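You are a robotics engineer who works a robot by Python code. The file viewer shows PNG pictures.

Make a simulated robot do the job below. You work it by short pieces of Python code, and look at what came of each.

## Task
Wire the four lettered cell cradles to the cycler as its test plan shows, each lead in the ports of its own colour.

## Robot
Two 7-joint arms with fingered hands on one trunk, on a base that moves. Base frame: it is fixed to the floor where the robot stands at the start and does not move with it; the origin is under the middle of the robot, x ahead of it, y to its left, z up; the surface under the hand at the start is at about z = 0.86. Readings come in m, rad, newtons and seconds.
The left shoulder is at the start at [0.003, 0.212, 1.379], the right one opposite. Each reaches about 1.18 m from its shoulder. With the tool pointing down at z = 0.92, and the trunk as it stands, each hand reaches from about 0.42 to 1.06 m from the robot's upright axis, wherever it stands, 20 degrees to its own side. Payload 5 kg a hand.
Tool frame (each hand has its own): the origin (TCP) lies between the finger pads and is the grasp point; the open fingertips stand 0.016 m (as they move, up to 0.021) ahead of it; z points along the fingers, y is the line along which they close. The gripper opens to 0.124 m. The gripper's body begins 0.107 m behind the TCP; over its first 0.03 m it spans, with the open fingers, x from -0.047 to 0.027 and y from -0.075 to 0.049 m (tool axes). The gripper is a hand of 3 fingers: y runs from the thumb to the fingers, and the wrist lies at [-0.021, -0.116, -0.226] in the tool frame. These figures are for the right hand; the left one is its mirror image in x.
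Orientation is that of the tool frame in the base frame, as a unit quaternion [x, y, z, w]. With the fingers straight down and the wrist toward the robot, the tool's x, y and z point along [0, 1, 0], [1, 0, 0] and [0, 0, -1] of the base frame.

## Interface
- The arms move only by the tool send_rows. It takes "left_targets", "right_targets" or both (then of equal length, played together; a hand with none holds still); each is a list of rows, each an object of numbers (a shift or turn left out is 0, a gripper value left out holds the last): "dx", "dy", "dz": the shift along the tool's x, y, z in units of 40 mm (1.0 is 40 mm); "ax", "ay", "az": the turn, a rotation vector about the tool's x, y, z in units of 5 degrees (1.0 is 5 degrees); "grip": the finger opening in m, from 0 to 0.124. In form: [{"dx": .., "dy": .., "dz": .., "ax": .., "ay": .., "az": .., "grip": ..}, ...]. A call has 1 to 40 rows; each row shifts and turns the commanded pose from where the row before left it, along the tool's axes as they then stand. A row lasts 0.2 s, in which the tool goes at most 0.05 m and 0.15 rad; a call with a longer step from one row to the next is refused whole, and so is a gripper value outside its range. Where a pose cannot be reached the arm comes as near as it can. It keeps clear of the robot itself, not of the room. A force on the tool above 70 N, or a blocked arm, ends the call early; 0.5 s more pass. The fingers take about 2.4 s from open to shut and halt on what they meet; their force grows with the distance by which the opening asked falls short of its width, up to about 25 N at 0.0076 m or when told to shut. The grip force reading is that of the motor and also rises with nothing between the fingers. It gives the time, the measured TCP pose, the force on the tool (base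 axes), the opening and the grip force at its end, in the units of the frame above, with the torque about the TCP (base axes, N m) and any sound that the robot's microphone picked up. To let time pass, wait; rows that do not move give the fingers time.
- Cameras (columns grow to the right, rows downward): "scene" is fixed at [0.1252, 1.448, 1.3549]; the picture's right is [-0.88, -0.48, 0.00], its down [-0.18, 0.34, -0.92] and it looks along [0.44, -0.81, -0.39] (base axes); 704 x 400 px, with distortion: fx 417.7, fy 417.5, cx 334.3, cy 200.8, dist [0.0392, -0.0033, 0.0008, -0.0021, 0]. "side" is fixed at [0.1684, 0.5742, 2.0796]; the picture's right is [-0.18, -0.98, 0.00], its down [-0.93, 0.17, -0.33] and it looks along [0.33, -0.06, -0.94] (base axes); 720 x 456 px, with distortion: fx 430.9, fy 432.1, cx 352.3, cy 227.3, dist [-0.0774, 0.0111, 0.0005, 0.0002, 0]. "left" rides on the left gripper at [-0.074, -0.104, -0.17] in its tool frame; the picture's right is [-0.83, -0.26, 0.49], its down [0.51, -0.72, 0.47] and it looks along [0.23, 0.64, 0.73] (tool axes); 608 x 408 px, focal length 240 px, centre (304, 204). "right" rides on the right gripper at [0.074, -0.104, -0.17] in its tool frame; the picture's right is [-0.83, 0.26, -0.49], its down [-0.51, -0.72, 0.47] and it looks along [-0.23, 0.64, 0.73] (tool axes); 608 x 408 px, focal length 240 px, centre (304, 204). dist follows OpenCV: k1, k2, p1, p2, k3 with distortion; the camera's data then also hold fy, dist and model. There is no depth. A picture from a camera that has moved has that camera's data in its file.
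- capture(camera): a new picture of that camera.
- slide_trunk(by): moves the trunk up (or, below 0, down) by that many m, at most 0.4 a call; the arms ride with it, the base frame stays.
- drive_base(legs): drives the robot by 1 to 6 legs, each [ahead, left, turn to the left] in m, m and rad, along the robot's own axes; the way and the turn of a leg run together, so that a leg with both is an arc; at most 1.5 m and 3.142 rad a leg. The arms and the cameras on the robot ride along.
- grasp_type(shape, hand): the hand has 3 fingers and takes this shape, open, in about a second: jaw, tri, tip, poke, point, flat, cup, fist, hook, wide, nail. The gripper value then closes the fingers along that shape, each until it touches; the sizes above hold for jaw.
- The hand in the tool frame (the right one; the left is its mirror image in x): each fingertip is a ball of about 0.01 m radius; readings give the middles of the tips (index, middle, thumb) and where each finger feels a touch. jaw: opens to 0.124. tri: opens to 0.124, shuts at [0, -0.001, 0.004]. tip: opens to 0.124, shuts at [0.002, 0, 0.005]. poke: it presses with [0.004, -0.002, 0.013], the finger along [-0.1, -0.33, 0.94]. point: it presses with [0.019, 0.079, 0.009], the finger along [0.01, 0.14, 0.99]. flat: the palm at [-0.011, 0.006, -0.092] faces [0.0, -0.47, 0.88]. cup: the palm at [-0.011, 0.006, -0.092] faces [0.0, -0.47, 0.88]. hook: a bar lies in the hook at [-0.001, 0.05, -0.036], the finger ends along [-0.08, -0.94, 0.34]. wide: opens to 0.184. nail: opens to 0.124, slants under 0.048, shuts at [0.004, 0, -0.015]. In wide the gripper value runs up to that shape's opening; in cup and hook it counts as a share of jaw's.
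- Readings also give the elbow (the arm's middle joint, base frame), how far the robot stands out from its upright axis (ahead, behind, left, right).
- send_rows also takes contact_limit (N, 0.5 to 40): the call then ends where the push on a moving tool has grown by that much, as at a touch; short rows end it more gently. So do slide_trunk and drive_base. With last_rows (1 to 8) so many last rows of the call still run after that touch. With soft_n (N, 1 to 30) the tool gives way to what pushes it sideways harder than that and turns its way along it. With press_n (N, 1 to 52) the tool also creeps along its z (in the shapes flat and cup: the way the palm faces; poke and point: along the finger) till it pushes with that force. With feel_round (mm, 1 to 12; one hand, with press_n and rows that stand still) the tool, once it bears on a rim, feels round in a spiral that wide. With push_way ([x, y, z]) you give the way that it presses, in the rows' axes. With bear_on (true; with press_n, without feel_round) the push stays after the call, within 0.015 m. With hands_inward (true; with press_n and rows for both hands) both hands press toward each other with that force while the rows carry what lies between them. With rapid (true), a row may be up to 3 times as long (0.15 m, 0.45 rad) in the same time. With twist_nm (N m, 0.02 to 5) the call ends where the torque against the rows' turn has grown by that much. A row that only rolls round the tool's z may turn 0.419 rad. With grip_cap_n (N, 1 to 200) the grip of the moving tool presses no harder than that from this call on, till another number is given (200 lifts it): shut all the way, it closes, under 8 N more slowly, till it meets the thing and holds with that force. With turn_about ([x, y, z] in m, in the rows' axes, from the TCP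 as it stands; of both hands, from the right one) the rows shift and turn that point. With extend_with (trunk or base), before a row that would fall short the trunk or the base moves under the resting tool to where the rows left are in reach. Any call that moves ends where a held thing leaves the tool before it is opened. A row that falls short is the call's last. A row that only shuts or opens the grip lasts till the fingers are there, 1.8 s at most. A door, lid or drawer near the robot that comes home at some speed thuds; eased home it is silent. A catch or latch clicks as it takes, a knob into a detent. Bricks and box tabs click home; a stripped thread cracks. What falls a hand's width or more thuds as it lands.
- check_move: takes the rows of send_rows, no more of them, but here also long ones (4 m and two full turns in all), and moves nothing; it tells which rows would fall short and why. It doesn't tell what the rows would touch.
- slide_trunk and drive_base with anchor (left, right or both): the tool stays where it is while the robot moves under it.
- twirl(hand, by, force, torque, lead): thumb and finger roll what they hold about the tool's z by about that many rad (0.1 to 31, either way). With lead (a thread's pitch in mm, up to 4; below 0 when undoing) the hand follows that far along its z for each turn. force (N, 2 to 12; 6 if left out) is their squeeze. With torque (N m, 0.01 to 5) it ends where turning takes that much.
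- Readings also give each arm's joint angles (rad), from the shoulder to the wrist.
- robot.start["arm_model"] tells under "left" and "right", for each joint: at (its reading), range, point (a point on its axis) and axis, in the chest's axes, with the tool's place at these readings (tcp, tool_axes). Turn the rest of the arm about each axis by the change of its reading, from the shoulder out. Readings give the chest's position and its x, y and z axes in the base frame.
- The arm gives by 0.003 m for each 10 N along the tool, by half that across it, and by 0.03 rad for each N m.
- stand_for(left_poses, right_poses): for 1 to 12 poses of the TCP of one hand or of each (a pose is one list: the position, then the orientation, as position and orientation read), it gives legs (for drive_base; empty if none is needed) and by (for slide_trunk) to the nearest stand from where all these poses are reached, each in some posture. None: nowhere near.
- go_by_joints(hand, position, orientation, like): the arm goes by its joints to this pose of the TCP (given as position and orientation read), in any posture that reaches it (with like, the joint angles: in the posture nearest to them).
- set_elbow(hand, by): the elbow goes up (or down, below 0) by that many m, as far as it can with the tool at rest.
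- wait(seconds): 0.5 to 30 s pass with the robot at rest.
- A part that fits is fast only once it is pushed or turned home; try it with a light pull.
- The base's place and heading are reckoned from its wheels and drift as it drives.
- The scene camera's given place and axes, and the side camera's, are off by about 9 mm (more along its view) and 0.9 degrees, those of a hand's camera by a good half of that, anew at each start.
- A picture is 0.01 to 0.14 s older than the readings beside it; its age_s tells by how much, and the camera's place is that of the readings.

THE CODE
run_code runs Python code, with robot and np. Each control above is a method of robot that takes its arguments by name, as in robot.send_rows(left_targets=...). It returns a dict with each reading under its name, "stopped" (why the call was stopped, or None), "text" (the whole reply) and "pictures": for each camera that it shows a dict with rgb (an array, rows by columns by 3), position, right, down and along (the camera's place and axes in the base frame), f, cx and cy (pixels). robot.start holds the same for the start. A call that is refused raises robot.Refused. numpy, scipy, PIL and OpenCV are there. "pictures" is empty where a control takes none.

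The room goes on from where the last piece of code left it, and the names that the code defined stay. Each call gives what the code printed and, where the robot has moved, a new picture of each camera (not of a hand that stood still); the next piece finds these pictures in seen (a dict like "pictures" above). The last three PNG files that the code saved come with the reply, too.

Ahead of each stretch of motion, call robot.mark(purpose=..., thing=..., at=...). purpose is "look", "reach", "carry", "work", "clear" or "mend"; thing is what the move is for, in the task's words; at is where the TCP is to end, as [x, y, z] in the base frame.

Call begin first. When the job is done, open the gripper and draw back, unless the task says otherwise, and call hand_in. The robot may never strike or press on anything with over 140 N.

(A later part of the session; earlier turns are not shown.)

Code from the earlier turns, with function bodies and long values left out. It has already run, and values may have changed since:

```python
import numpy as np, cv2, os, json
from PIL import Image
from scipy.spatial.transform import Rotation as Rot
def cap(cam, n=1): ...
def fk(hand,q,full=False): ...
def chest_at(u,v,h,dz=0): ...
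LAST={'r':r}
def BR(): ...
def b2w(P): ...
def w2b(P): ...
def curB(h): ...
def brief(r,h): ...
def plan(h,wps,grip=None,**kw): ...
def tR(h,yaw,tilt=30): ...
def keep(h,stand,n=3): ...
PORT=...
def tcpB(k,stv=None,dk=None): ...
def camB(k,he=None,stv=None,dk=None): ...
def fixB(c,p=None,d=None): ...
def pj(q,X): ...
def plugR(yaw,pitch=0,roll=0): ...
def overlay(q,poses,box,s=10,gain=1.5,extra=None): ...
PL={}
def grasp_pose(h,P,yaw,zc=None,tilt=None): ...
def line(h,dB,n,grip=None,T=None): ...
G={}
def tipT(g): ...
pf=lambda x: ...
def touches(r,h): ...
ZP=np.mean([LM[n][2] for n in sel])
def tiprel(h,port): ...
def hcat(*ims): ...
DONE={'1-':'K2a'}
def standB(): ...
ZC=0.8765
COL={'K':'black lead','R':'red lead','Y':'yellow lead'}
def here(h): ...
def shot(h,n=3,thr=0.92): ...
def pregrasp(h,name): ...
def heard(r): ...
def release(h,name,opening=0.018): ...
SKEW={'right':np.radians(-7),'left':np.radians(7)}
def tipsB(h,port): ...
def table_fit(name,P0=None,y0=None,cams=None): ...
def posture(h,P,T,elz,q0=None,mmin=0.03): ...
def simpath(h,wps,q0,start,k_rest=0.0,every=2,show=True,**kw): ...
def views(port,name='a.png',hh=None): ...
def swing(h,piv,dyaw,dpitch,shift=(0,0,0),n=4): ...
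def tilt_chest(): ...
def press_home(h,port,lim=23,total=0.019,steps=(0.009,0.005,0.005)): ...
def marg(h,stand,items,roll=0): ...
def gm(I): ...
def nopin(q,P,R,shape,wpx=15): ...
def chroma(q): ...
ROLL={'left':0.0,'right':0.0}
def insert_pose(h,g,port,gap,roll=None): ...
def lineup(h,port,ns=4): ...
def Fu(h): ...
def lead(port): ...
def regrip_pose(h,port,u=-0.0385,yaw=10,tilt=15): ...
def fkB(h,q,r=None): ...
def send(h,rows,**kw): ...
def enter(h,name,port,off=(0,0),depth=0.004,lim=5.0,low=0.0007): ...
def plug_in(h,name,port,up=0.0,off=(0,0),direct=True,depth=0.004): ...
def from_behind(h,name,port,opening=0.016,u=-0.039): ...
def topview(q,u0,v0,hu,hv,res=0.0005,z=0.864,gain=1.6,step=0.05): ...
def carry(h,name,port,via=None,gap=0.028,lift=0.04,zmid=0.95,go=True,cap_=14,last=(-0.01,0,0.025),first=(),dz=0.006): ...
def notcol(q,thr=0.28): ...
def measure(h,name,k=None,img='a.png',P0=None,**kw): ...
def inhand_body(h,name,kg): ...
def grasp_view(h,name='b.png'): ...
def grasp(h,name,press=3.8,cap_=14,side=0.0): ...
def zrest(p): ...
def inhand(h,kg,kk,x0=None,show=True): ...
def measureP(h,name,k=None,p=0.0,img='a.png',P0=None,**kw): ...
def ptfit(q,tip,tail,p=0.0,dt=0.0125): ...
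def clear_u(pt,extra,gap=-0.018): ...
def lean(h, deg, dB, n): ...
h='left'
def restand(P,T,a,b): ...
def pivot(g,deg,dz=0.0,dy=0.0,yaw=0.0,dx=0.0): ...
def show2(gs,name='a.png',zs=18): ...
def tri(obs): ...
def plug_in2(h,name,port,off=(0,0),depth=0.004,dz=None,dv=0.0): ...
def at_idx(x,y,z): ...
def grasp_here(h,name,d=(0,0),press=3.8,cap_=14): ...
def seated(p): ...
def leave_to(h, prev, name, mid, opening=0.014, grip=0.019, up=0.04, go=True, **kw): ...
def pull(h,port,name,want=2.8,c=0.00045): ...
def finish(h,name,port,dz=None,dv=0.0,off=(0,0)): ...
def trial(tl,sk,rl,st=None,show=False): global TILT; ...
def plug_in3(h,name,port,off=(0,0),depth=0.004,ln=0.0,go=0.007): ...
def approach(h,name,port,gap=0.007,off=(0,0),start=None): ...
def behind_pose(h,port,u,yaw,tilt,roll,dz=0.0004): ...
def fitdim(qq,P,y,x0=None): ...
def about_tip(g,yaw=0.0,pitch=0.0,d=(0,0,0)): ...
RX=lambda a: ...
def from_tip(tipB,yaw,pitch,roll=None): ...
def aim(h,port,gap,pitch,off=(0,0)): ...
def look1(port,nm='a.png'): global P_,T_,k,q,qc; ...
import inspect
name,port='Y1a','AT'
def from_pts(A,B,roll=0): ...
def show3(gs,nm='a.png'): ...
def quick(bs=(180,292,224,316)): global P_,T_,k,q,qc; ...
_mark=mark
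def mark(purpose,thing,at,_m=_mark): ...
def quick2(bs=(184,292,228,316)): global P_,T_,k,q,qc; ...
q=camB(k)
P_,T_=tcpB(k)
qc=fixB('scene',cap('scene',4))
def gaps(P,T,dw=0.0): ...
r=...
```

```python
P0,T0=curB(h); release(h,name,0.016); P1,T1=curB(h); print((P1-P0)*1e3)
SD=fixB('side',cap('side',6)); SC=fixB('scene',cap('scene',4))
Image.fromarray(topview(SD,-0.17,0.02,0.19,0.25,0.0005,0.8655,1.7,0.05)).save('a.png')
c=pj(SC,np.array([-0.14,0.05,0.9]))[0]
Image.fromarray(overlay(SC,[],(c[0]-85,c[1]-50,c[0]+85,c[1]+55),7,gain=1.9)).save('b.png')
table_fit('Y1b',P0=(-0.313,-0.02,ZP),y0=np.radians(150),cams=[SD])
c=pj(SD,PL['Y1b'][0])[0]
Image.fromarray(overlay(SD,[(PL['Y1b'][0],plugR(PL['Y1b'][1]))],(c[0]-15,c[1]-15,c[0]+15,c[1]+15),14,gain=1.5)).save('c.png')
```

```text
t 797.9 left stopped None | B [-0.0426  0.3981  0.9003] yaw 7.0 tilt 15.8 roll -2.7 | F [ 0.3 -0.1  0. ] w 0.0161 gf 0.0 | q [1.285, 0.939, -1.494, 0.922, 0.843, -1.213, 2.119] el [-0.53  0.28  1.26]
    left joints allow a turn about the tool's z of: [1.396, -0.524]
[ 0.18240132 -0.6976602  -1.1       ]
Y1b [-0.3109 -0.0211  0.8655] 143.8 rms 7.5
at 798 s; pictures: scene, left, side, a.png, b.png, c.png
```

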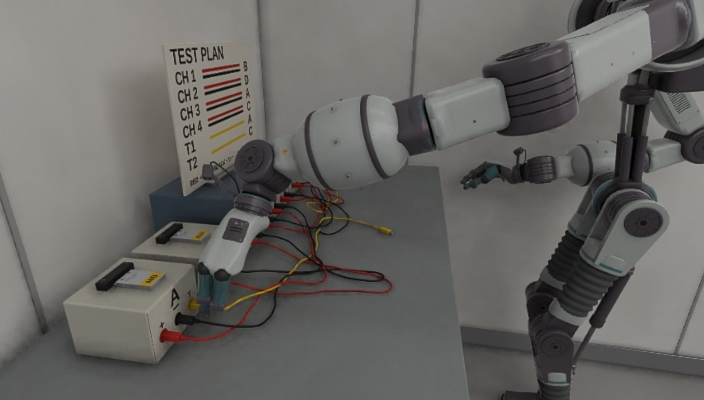

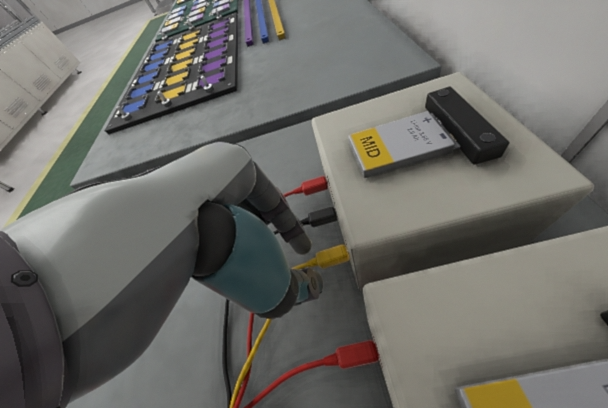

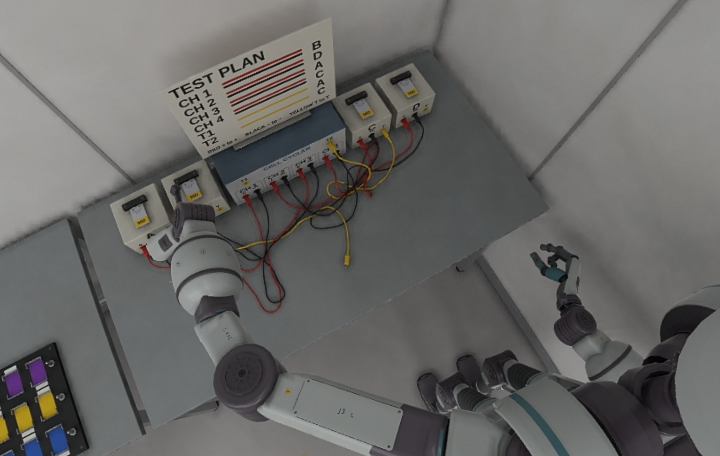

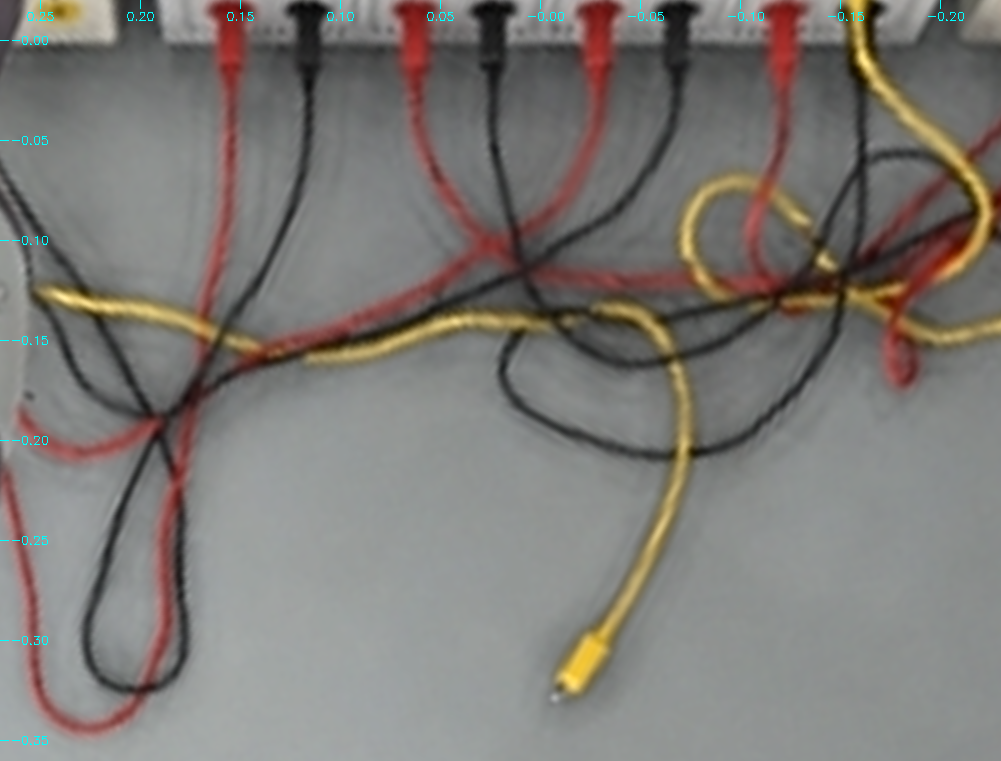

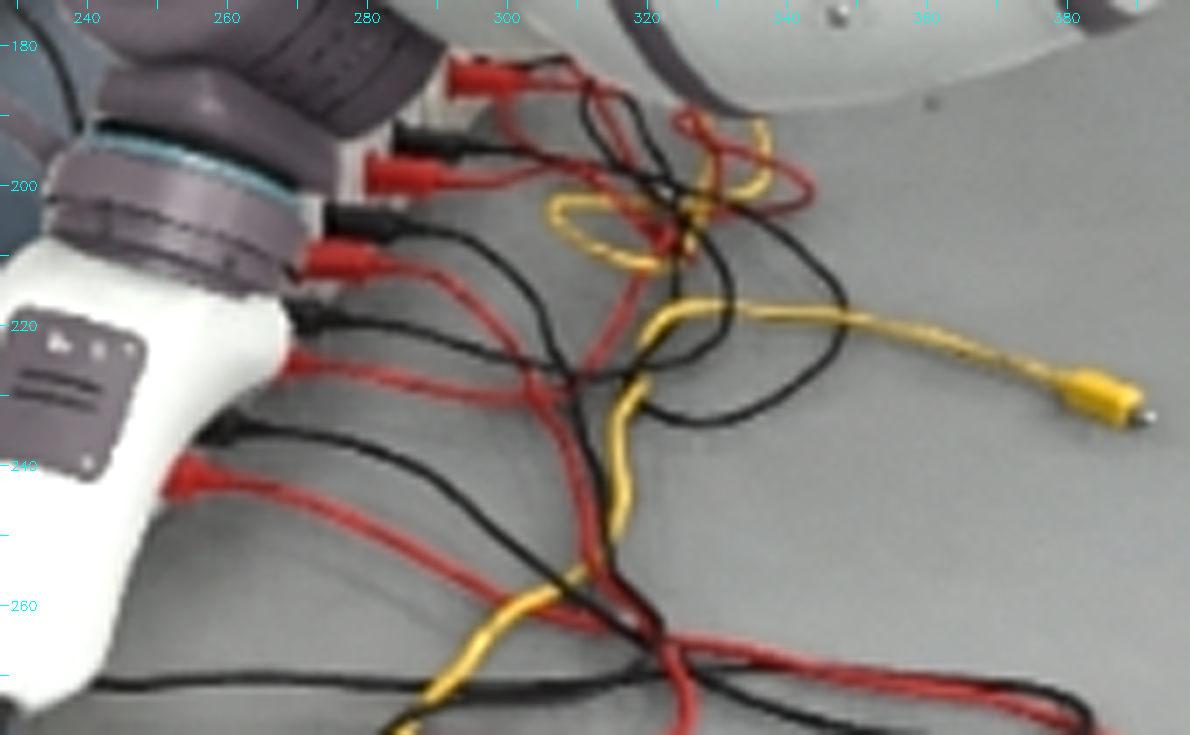

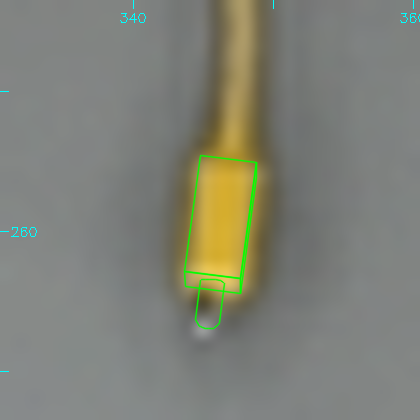

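```python
name,port='Y1b','T1'; BACK=0.006; SKEW[h]=np.radians(9); ROLL[h]=np.radians(-5)
Pp_,Tg,Pg=pregrasp(h,name)
qn=np.array(LAST['r']['left_joint angles'])
P0,T0=curB(h)
o=simpath(h,[(P0+[-0.01,0,0.05],T0),(np.array([-0.22,0.2,0.99]),tR(h,-90,15)),(np.array([-0.28,0.04,0.96]),tR(h,-170,15)),(Pp_,Tg)],qn,(P0,T0),rad=0.02,show=False)
qa=o[-1][0]; print('normal',qa.round(2),o[-1][1].round(2))
qf=qa.copy(); qf[4]-=np.pi; qf[5]*=-1; qf[6]+=np.pi
c_,Rc_=chest_at(*standB()); print('flip err',(Rc_@fk(h,qf)[0]+c_-Pp_).round(4))
Pi,Ti=insert_pose(h,G[h],port,0.01)
wps=[(Pg+[0,0,0.04],Tg),(np.array([-0.28,0.06,0.925]),tR(h,110,15)),(np.array([-0.21,0.135,0.935]),tR(h,55,15)),(np.array([-0.12,0.15,0.965]),tR(h,12,15)),(Pi,Ti),(Pi+[0.025,0,0],Ti)]
o2=simpath(h,wps,qf,(Pp_,Tg),rad=0.02,every=2)
```

```text
normal [ 1.31  0.93 -1.55  1.49  2.06 -1.4  -1.42] [-0.52  0.28  1.26]
flip err [-0.0002  0.0001 -0.0002]
    [ 1.32  0.94 -1.56  1.51 -1.09  1.45  1.67] [-0.52  0.28  1.27] 0.55
    [ 1.34  0.9  -1.58  1.45 -1.14  1.6   1.47] [-0.51  0.27  1.27] 0.41
    [ 1.37  0.88 -1.61  1.42 -1.21  1.72  1.26] [-0.5   0.26  1.28] 0.28
    [ 1.4   0.86 -1.64  1.41 -1.31  1.82  1.04] [-0.49  0.26  1.28] 0.19
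    [ 1.43  0.84 -1.68  1.41 -1.43  1.88  0.82] [-0.48  0.25  1.29] 0.13
    [ 1.46  0.84 -1.73  1.43 -1.56  1.9   0.6 ] [-0.48  0.25  1.3 ] 0.10
    [ 1.49  0.85 -1.78  1.46 -1.7   1.89  0.37] [-0.48  0.25  1.31] 0.11
    [ 1.53  0.87 -1.83  1.5  -1.83  1.86  0.15] [-0.48  0.26  1.32] 0.15
    [ 1.57  0.88 -1.87  1.53 -1.96  1.79 -0.07] [-0.48  0.26  1.33] 0.22
    [ 1.61  0.9  -1.91  1.55 -2.08  1.69 -0.29] [-0.49  0.27  1.34] 0.31
    [ 1.63  0.88 -1.91  1.47 -2.11  1.58 -0.48] [-0.48  0.26  1.35] 0.42
    [ 1.63  0.8  -1.88  1.31 -2.06  1.52 -0.61] [-0.46  0.23  1.35] 0.49
    [ 1.62  0.76 -1.87  1.21 -2.04  1.5  -0.66] [-0.45  0.22  1.35] 0.51
at 798 s; pictures: none, as the robot has not moved
```

```python
def solveq(q0,P,T):
    return simpath(h,[(P,T)],q0,(Rc_@fk(h,q0)[0]+c_,Rc_@fk(h,q0)[1]),show=False)[-1][0]
for Ps,ys in(((-0.27,0.30,1.02),-10),((-0.32,0.25,1.04),-40)):
    Ps=np.array(Ps); qs=solveq(qn,Ps,tR(h,ys,15)); Pe=Pp_+[0,0,0.09]; qe=solveq(qf,Pe,Tg); print(qs.round(2),qe.round(2))
    for t in np.linspace(0,1,9):
        qq=qs*(1-t)+qe*t; p,Tt,pts,_=fk(h,qq,True); p=Rc_@p+c_; Tt=Rc_@Tt; d=Pe-Ps; s=np.clip((p-Ps)@d/(d@d),0,1)
        print('  %.2f'%t,p.round(2),'dev %.2f'%np.linalg.norm(p-Ps-s*d),'cam',(p+Tt@[-0.074,-0.104,-0.17]).round(2),'wrist',(Rc_@pts[5]+c_).round(2))
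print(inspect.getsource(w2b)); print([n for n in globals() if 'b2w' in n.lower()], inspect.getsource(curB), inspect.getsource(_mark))
```

```text
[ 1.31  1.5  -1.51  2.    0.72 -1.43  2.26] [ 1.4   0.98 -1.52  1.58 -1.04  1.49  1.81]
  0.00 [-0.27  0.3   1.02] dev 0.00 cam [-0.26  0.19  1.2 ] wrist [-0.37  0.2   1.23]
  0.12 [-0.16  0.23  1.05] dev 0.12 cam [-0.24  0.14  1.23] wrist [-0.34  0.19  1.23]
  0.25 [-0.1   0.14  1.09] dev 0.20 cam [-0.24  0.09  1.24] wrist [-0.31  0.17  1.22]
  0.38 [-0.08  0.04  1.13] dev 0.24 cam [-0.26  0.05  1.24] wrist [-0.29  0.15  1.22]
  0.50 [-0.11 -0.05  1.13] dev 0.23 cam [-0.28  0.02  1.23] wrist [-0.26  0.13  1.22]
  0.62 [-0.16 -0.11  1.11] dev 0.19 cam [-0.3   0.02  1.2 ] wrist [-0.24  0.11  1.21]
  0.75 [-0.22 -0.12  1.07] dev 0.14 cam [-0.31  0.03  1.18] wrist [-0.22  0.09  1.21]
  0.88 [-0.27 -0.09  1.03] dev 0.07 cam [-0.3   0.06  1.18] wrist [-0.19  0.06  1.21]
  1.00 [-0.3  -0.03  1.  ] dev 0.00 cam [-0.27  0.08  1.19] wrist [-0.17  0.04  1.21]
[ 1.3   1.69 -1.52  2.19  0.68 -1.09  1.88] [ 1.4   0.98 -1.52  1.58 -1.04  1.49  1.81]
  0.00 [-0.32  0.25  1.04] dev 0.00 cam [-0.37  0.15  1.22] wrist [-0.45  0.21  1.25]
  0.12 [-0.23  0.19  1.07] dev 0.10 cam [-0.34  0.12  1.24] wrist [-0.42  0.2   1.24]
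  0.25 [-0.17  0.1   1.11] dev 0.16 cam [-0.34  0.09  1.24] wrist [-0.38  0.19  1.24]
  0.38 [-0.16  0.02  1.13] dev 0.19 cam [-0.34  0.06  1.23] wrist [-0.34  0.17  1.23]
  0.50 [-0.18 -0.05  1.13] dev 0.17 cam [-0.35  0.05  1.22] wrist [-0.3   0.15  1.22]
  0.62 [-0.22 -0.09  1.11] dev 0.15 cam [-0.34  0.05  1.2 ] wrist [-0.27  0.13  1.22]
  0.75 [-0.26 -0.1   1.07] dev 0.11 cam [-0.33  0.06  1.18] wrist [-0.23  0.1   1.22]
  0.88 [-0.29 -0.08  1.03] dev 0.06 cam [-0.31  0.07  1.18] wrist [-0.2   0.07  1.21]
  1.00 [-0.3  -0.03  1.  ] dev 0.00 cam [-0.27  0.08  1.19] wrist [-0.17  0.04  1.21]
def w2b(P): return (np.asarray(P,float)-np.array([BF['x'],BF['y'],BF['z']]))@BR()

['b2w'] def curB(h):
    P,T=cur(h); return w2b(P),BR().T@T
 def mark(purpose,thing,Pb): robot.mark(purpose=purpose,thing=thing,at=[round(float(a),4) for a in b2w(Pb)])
at 798 s; pictures: none, as the robot has not moved
```

```python
P1,T1=curB(h); Ps=np.array([-0.32,0.25,1.04]); Pe=Pp_+[0,0,0.08]
rows=plan(h,[(P1+[-0.010,0,0.045],T1),(Ps,tR(h,-40,15))],start=(P1,T1),rad=0.04,vmax=0.045); rows[3]['grip']=0.02
c=robot.check_move(left_targets=rows); print(len(rows),c['text'][:60])
if c['text'].startswith('every row is in reach'):
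    mark('reach',COL['Y'],Pg); r=send(h,rows)
    qe=solveq(qf,Pe,Tg); print(qe.round(2))
    try:
        r=robot.go_by_joints(hand=h,position=[float(a) for a in b2w(Pe)],orientation=[float(a) for a in Rot.from_matrix(BR()@Tg).as_quat()],like=[float(a) for a in qe]); LAST['r']=r; brief(r,h); print(Pe)
    except robot.Refused as e: print('refused',e)
```

```text
12 every row is in reach
left fingertips at the last pose, as n
t 801.4 left stopped None | B [-0.3181  0.2494  1.0422] yaw -39.9 tilt 15.1 roll 0.1 | F [ 0.7  0.6 -0.4] w 0.0179 gf 0.1 | q [1.276, 1.677, -1.497, 2.169, 0.695, -1.087, 1.869] el [-0.82  0.42  1.39]
    left joints allow a turn about the tool's z of: [0.873, -1.571]
[ 1.39  0.97 -1.52  1.58 -1.05  1.48  1.8 ]
t 806.8 left stopped None | B [-0.2932 -0.0315  1.0055] yaw 152.8 tilt 14.0 roll -0.5 | F [-0.4 -1.1  0.6] w 0.0179 gf 0.0 | q [1.433, 0.976, -1.553, 1.571, -1.033, 1.468, 1.792] el [-0.53  0.29  1.31]
[-0.29620492 -0.02974207  0.99185103]
at 807 s; pictures: scene, left, side
```

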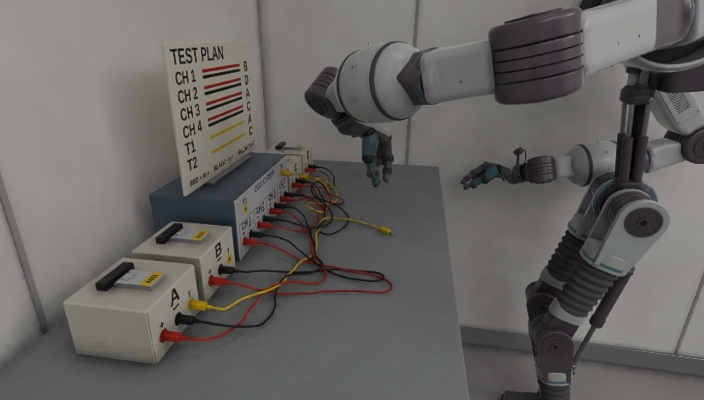

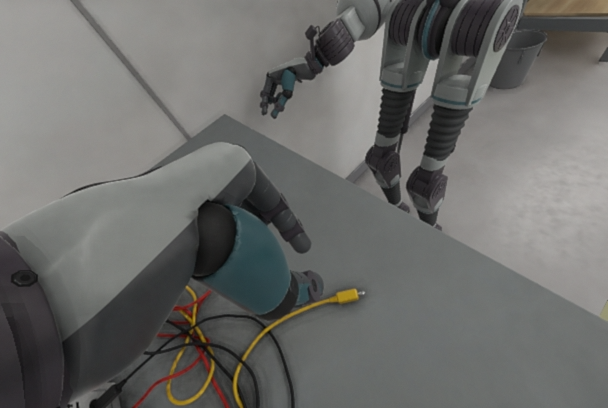

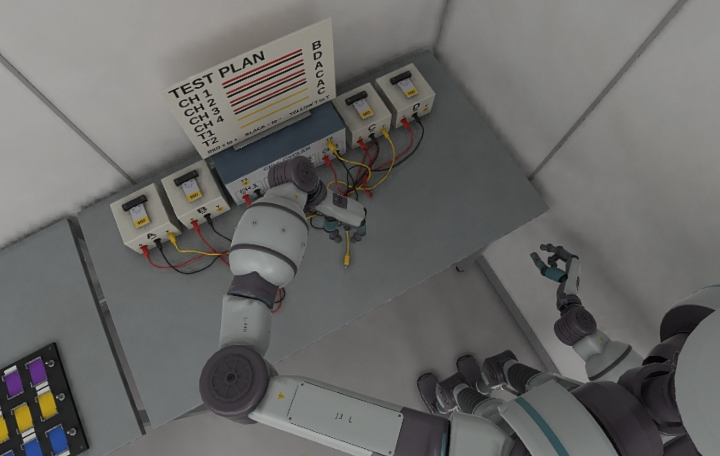

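```python
Pi,Ti=insert_pose(h,G[h],port,0.01)
wps=[(Pg+[0,0,0.04],Tg),(np.array([-0.28,0.06,0.925]),tR(h,110,15)),(np.array([-0.21,0.135,0.935]),tR(h,55,15)),(np.array([-0.12,0.15,0.965]),tR(h,12,15)),(Pi,Ti),(Pi+[0.025,0,0],Ti)]
rows=plan(h,wps,start=curB(h),rad=0.02); c=robot.check_move(left_targets=rows[:40]); print(len(rows),c['text'][:300])
print('chest',tilt_chest())
if c['text'].startswith('every row is in reach'):
    rows=plan(h,[(Pp_,Tg)],start=(Pe,Tg),vmax=0.03); mark('reach',COL['Y'],Pg); r=send(h,rows); print(Pp_,tilt_chest()); k=measure(h,name)
```

```text
27 every row is in reach
left fingertips at the last pose, as now bent (base frame): [[0.71, 0.807, 0.972], [0.694, 0.777, 1.031], [0.728, 0.771, 0.976]]
chest 0.1097164527315753
t 809.2 left stopped None | B [-0.2923 -0.0299  0.9257] yaw 152.9 tilt 13.5 roll -0.9 | F [-0.9  0.3 -0.1] w 0.0179 gf 0.1 | q [1.339, 0.935, -1.574, 1.501, -1.08, 1.393, 1.714] el [-0.52  0.28  1.28]
    left joints allow a turn about the tool's z of: [5.061, -1.047]
[-0.29620492 -0.02974207  0.91185103] 0.11024867346140724
    Y1b [-0.3115 -0.0205  0.8655] yaw 144.6 rms 3.5 moved [-0.6  0.6  0. ] 0.9
at 809 s; pictures: scene, left, side, a.png
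```

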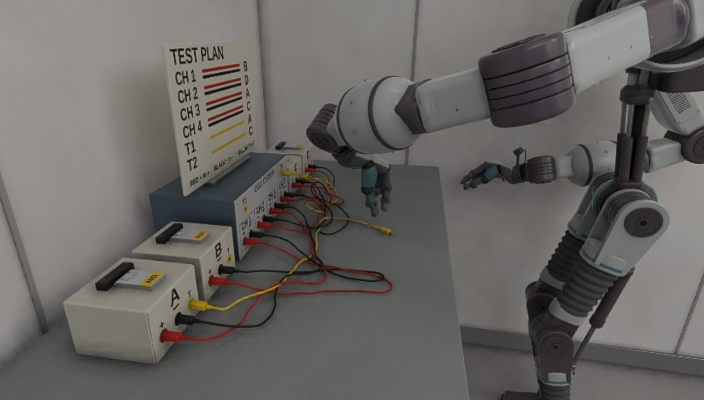

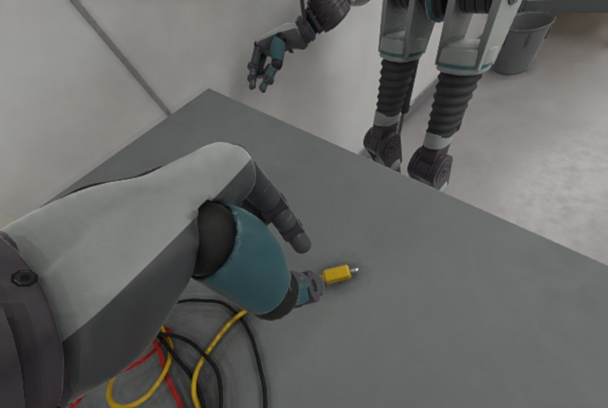

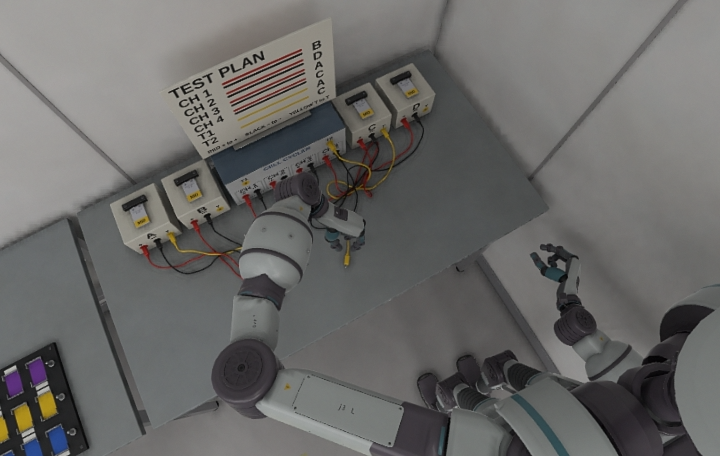

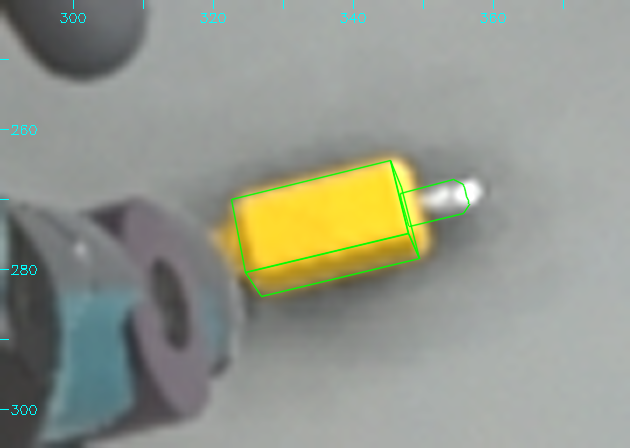

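```python
BACK=0.0053
P,y=PL[name][:2]; Pg,Tg=grasp_pose(h,P,y+SKEW[h],zc=ZC+0.0003)
mark('reach',COL['Y'],Pg)
r=send(h,plan(h,[(Pg-0.02*Tg[:,2],Tg),(Pg+[0,0,0.002],Tg)],start=here(h),vmax=0.012,vend=0.004,rad=0.008),contact_limit=8)
e=Pg-curB(h)[0]; print(e*1e3)
if abs(np.array(r[h+'_force'])).max()<3 and not r['stopped'] and abs(e).max()<0.006:
    print(grasp_here(h,name,d=(float(np.clip(e[0],-0.003,0.003)),float(np.clip(e[1],-0.003,0.003)))))
```

```text
t 811.4 left stopped None | B [-0.3048 -0.0244  0.8825] yaw 153.6 tilt 14.6 roll 0.0 | F [-0.8  0.5 -0.6] w 0.0179 gf 0.0 | q [1.279, 0.923, -1.583, 1.463, -1.082, 1.363, 1.676] el [-0.52  0.28  1.26]
    left joints allow a turn about the tool's z of: [5.061, -1.047]
[-0.13295704 -0.45550505 -2.21557516]
t 814.2 left stopped None | B [-0.3042 -0.0256  0.8771] yaw 153.5 tilt 15.1 roll 0.3 | F [-0.4  0.4  4.6] w 0.0057 gf 11.6 | q [1.272, 0.915, -1.585, 1.449, -1.08, 1.363, 1.669] el [-0.52  0.28  1.25]
    left_touch: [[-0.0017, 0.0059, 0.0057], -, [0.0011, -0.0094, 0.008]] / left joints allow a turn about the tool's z of: [5.061, -1.047]
   tips [-0.0031, 0.0128, 0.0053] [-0.0003, -0.0149, 0.0037] mid [0.0128, -0.003, -0.0708] | tip z [np.float64(0.8728), np.float64(0.8735)] touch z [np.float64(0.8721), None, np.float64(0.869)]
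   in hand [-0.0066 -0.0011  0.0139] skew -8.8 tip [-0.0276 -0.0045  0.0196] rms 3.5 tcp z 0.8773 chest 0.1094
True
at 814 s; pictures: scene, left, side, b.png
```

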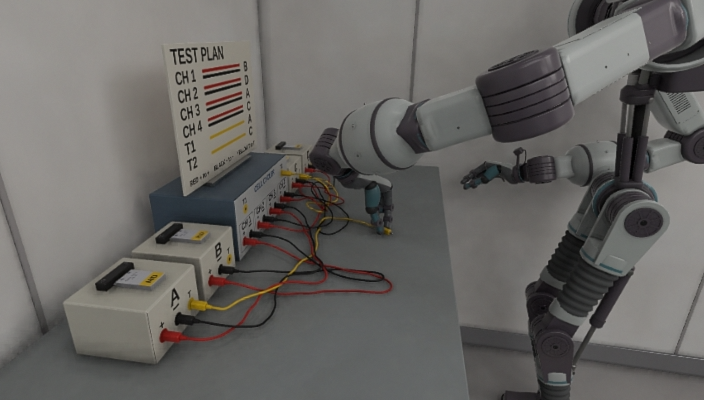

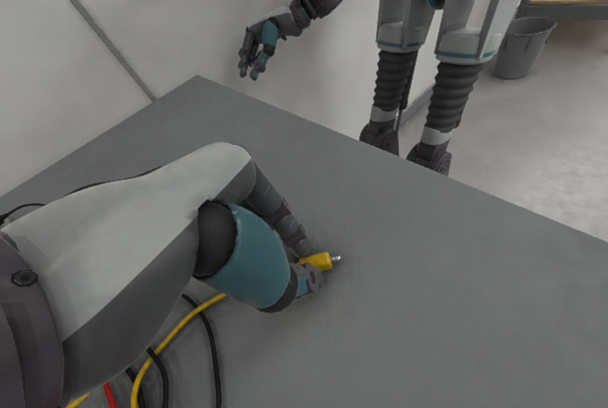

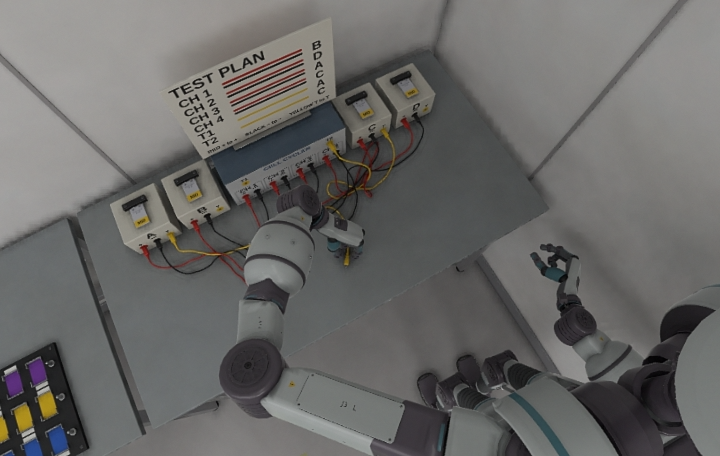

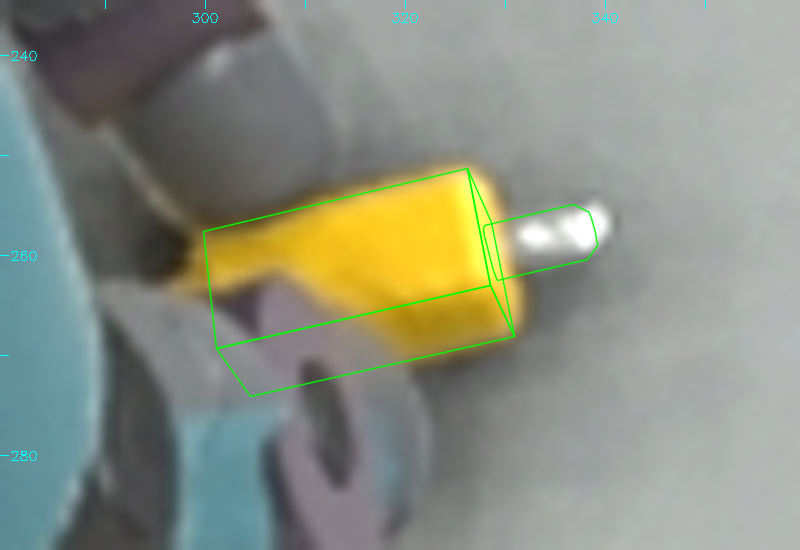

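```python
Pi,Ti=insert_pose(h,G[h],port,0.045); Pc_,Tc_=here(h); Pi=Pi+[0,0,0.002]
wps=[(Pc_+[0,0.004,0.035],Tc_),(np.array([-0.305,0.07,0.92]),tR(h,130,15)),(np.array([-0.26,0.185,0.925]),tR(h,95,15)),(np.array([-0.195,0.225,0.935]),tR(h,52,15)),(np.array([-0.135,0.18,0.96]),tR(h,16,15)),(Pi,Ti)]
rows=plan(h,wps,start=(Pc_,Tc_),rad=0.03,vmax=0.03,wmax=0.125,vend=0.006)
c=robot.check_move(left_targets=rows+line(h,[0.06,0,0],3,T=Ti)); print(len(rows),c['text'][:200])
def quickT(refd=None):
    global k,q,P_,T_,qc
    k=keep(h,3,1); k['obs']={}; q=camB(k); P_,T_=tcpB(k); qc=fixB('scene',cap('scene',2))
    if refd is not None: q['position']=q['position']+refd; P_=P_+refd
    gB=(P_+T_@G[h][0],T_@G[h][1]); print('tip-port',((P_+T_@tipT(G[h])-PORT[port])*1e3).round(1))
    c=np.round(pj(qc,PORT[port])[0]); bs=(c[0]-6,c[1]-8,c[0]+26,c[1]+9); ex=[(PORT[port]+[-d,0,0])[None] for d in(0,0.01,0.028,0.045)]
    ia=overlay(qc,[],bs,22,gain=1.6); ib=overlay(qc,[gB],bs,22,gain=1.6,extra=ex)
    ic=overlay(q,[],(290,239,356,276),10,gain=1.4); id_=overlay(q,[gB],(290,239,356,276),10,gain=1.4,extra=ex)
    Image.fromarray(hcat(np.vstack([ia,ib]),np.vstack([ic,id_]))).save('a.png')
if c['text'].startswith('every row is in reach') and len(rows)<=40:
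    mark('carry',COL['Y'],Pi+[0.035,0,0]); r=send(h,rows,grip_cap_n=14); touches(r,h)
    if not r['stopped']:
        k0=shot(h,1,thr=0.85); Pr,Tr=tcpB(k0); REFD=Pr-curB(h)[0]; print(list(k0['obs']),'refined by',(REFD*1e3).round(1))
        if abs(REFD).max()<0.007:
            P2_,T2_=insert_pose(h,G[h],port,0.011); r=send(h,plan(h,[(P2_,T2_)],start=(Pr,Tr),vmax=0.014,vend=0.005))
        quickT(REFD)
        q0=camB(k0); c0=pj(q0,PORT[port])[0]; P3,T3=tcpB(k0)
        Image.fromarray(overlay(q0,[(P3+T3@G[h][0],T3@G[h][1])],(290,225,410,285),9,gain=1.3,extra=[PORT[port][None]])).save('b.png')
```

```text
26 every row is in reach
left fingertips at the last pose, as now bent (base frame): [[0.713, 0.8, 0.973], [0.688, 0.775, 1.043], [0.723, 0.774, 0.975]]
t 819.9 left stopped None | B [-0.0779  0.1366  0.9782] yaw 8.9 tilt 14.2 roll -4.4 | F [-0.1 -0.2 -0.1] w 0.0049 gf 6.5 | q [1.609, 0.871, -1.857, 1.431, -2.103, 1.546, -0.555] el [-0.48  0.26  1.35]
    left_touch: [[-0.0014, 0.0054, 0.005], -, [-0.0014, -0.0069, 0.0053]] / left joints allow a turn about the tool's z of: [2.269, -3.84]
   tips [-0.0031, 0.0128, 0.0053] [-0.0006, -0.0154, 0.005] mid [0.0118, -0.0017, -0.071] | tip z [np.float64(0.9728), np.float64(0.9747)] touch z [np.float64(0.9733), None, np.float64(0.9739)]
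   refine n=1 [-0.  -0.  -0.   0.7 -0.1  0. ] rms px 0.03
['T1'] refined by [ 0.8 -1.1  0.3]
t 821.1 left stopped None | B [-0.0451  0.1378  0.9795] yaw 8.8 tilt 14.6 roll -4.9 | F [ 0.2 -0.1  0.2] w 0.0049 gf 6.9 | q [1.613, 0.815, -1.866, 1.316, -2.08, 1.504, -0.6] el [-0.47  0.24  1.35]
    left_touch: [[-0.0018, 0.0057, 0.005], -, [-0.0005, -0.0071, 0.0048]] / left joints allow a turn about the tool's z of: [2.269, -3.84]
tip-port [-12.2   0.    1.1]
at 821 s; pictures: scene, right, left, side, a.png, b.png
```

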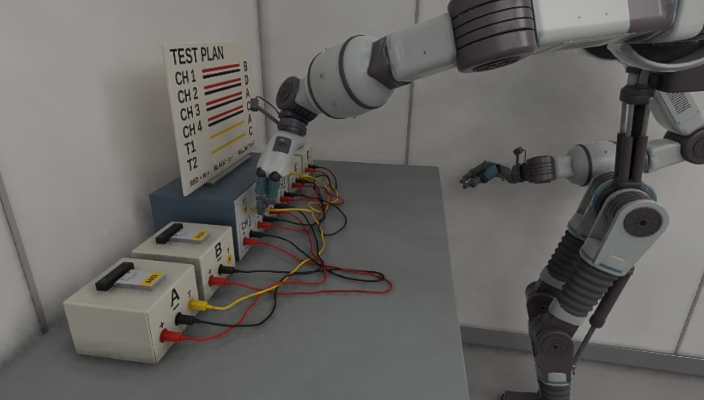

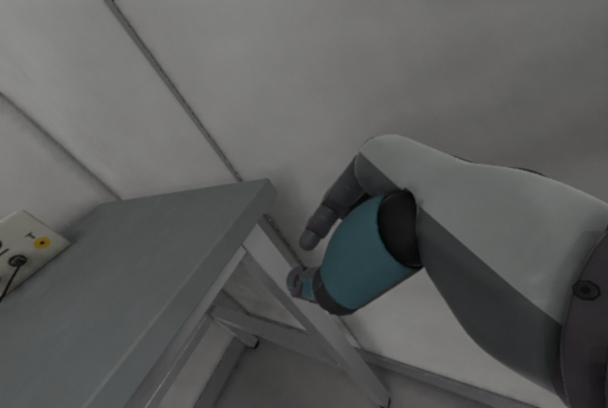

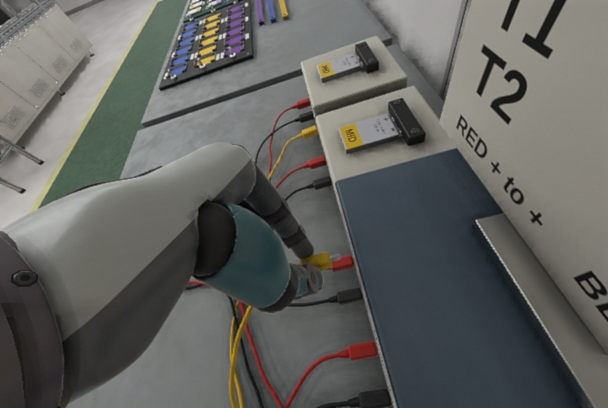

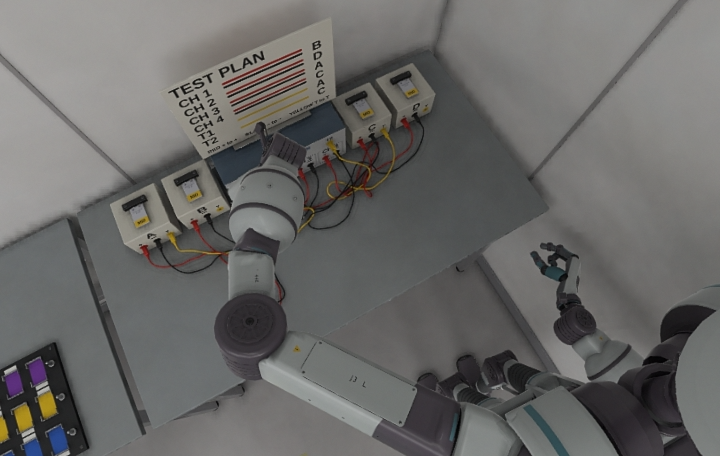

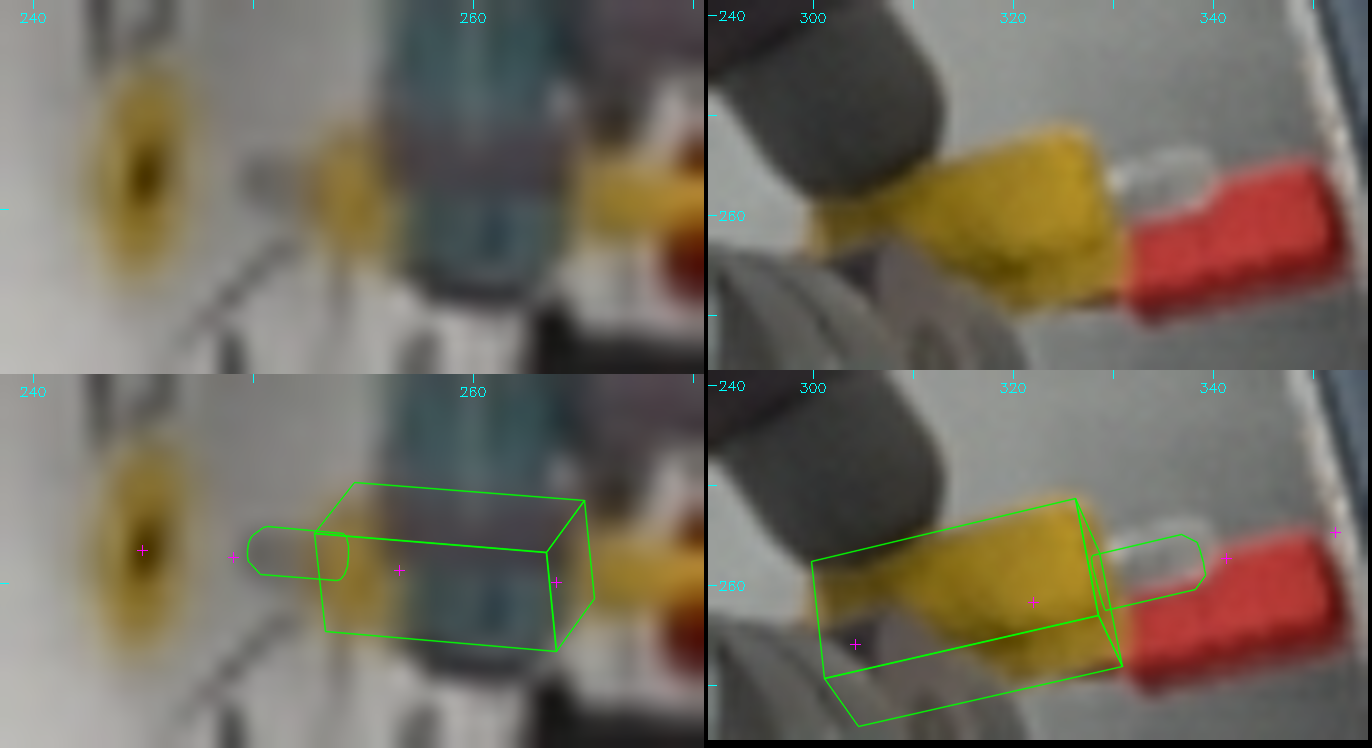

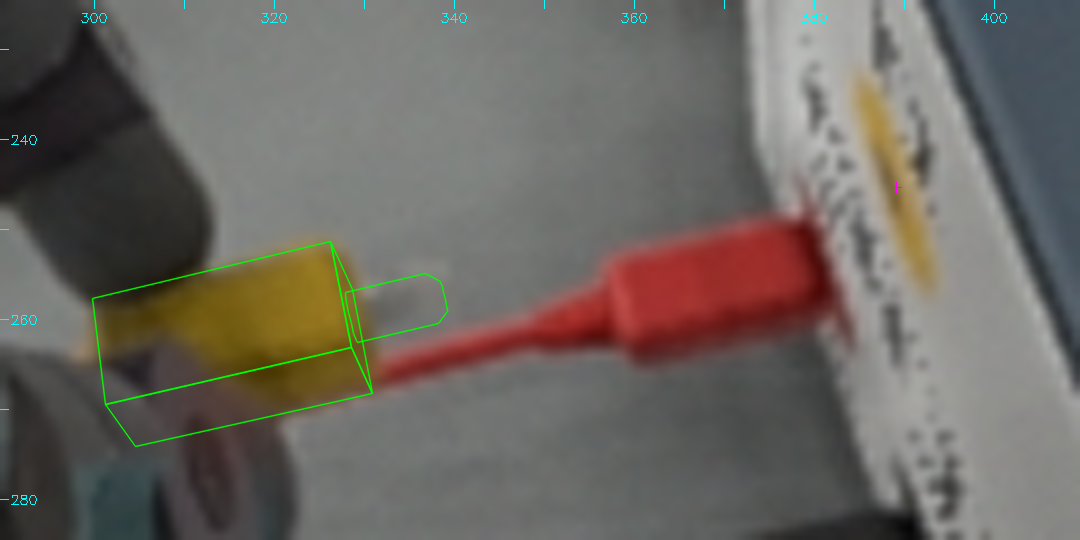

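```python
G[h]=about_tip(G[h],yaw=1.6,pitch=0.7,d=(0.0007,0.0011,-0.0005))
mark('work',COL['Y'],curB(h)[0]+[0.021,-0.001,0])
r=send(h,line(h,[0.006,-0.0011,-0.0002],2)+line(h,[0.0098,-0.0002,0],5),contact_limit=7); print(tiprel(h,port),heard(r),tipsB(h,port).tolist())
quickT(REFD)
```

```text
t 823.1 left stopped None | B [-0.0318  0.1361  0.9791] yaw 8.8 tilt 14.6 roll -4.9 | F [-3.7  0.5  0.5] w 0.0048 gf 14.3 | q [1.606, 0.785, -1.859, 1.257, -2.073, 1.492, -0.628] el [-0.46  0.23  1.35]
    left_touch: [[-0.0019, 0.0064, 0.005], -, [-0.0008, -0.007, 0.0031]] / left joints allow a turn about the tool's z of: [2.443, -3.84]
[ 0.9  1.5 -0.4]  [[-29.4, 14.0, 6.3], [-28.6, -14.2, 9.2]]
tip-port [ 1.9 -0.4 -0.2]
at 823 s; pictures: scene, left, side, a.png
```

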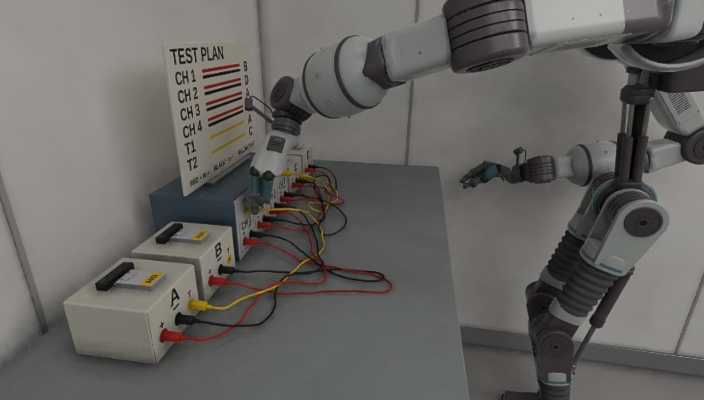

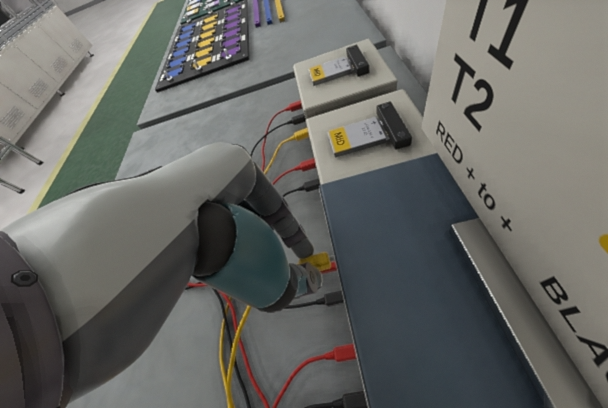

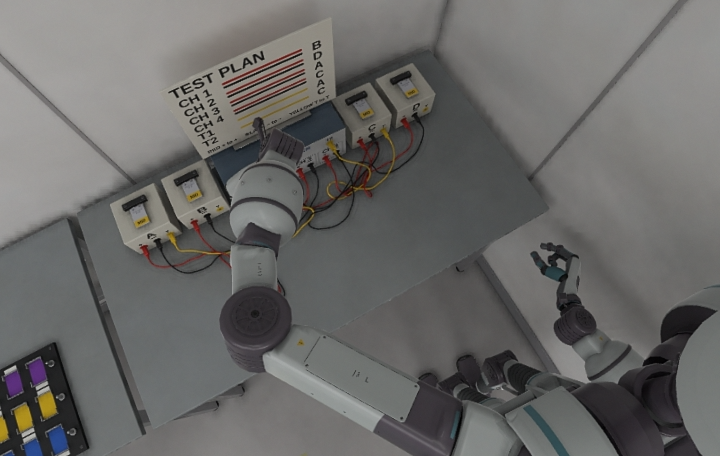

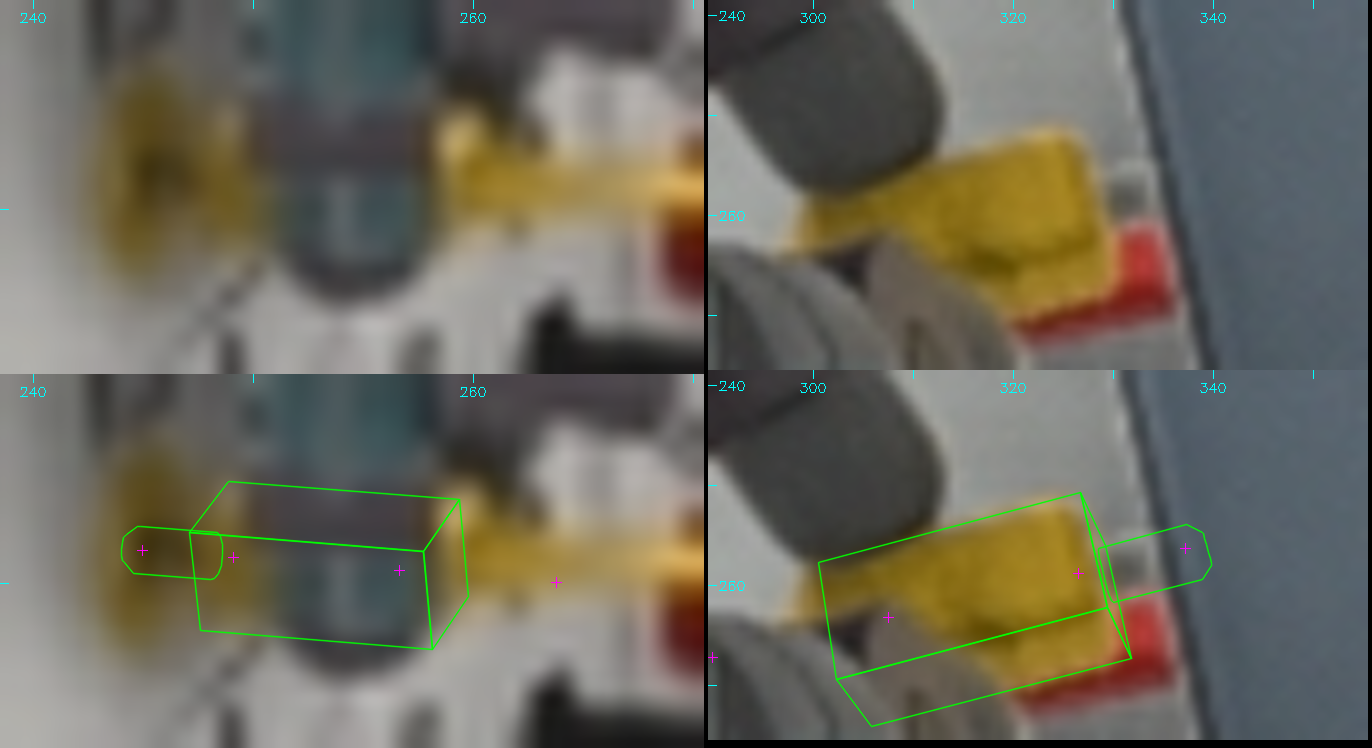

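```python
r=send(h,line(h,[0.0042,0.0009,-0.0006],3),contact_limit=8,grip_cap_n=19); print(tiprel(h,port),heard(r),tipsB(h,port).tolist())
quickT(REFD)
```

```text
t 824.2 left stopped None | B [-0.0284  0.1368  0.9788] yaw 9.0 tilt 14.3 roll -4.6 | F [-9.3  1.3  1. ] w 0.0047 gf 18.5 | q [1.604, 0.777, -1.859, 1.237, -2.07, 1.494, -0.637] el [-0.46  0.22  1.35]
    left_touch: [[-0.0039, 0.0071, 0.0049], -, [-0.0015, -0.0063, 0.0043]] / left joints allow a turn about the tool's z of: [2.443, -4.014]
[ 4.3  2.4 -0.9]  [[-24.0, 15.6, 5.4], [-26.2, -12.6, 8.4]]
tip-port [ 5.1  1.6 -0.3]
at 824 s; pictures: scene, side, a.png
```

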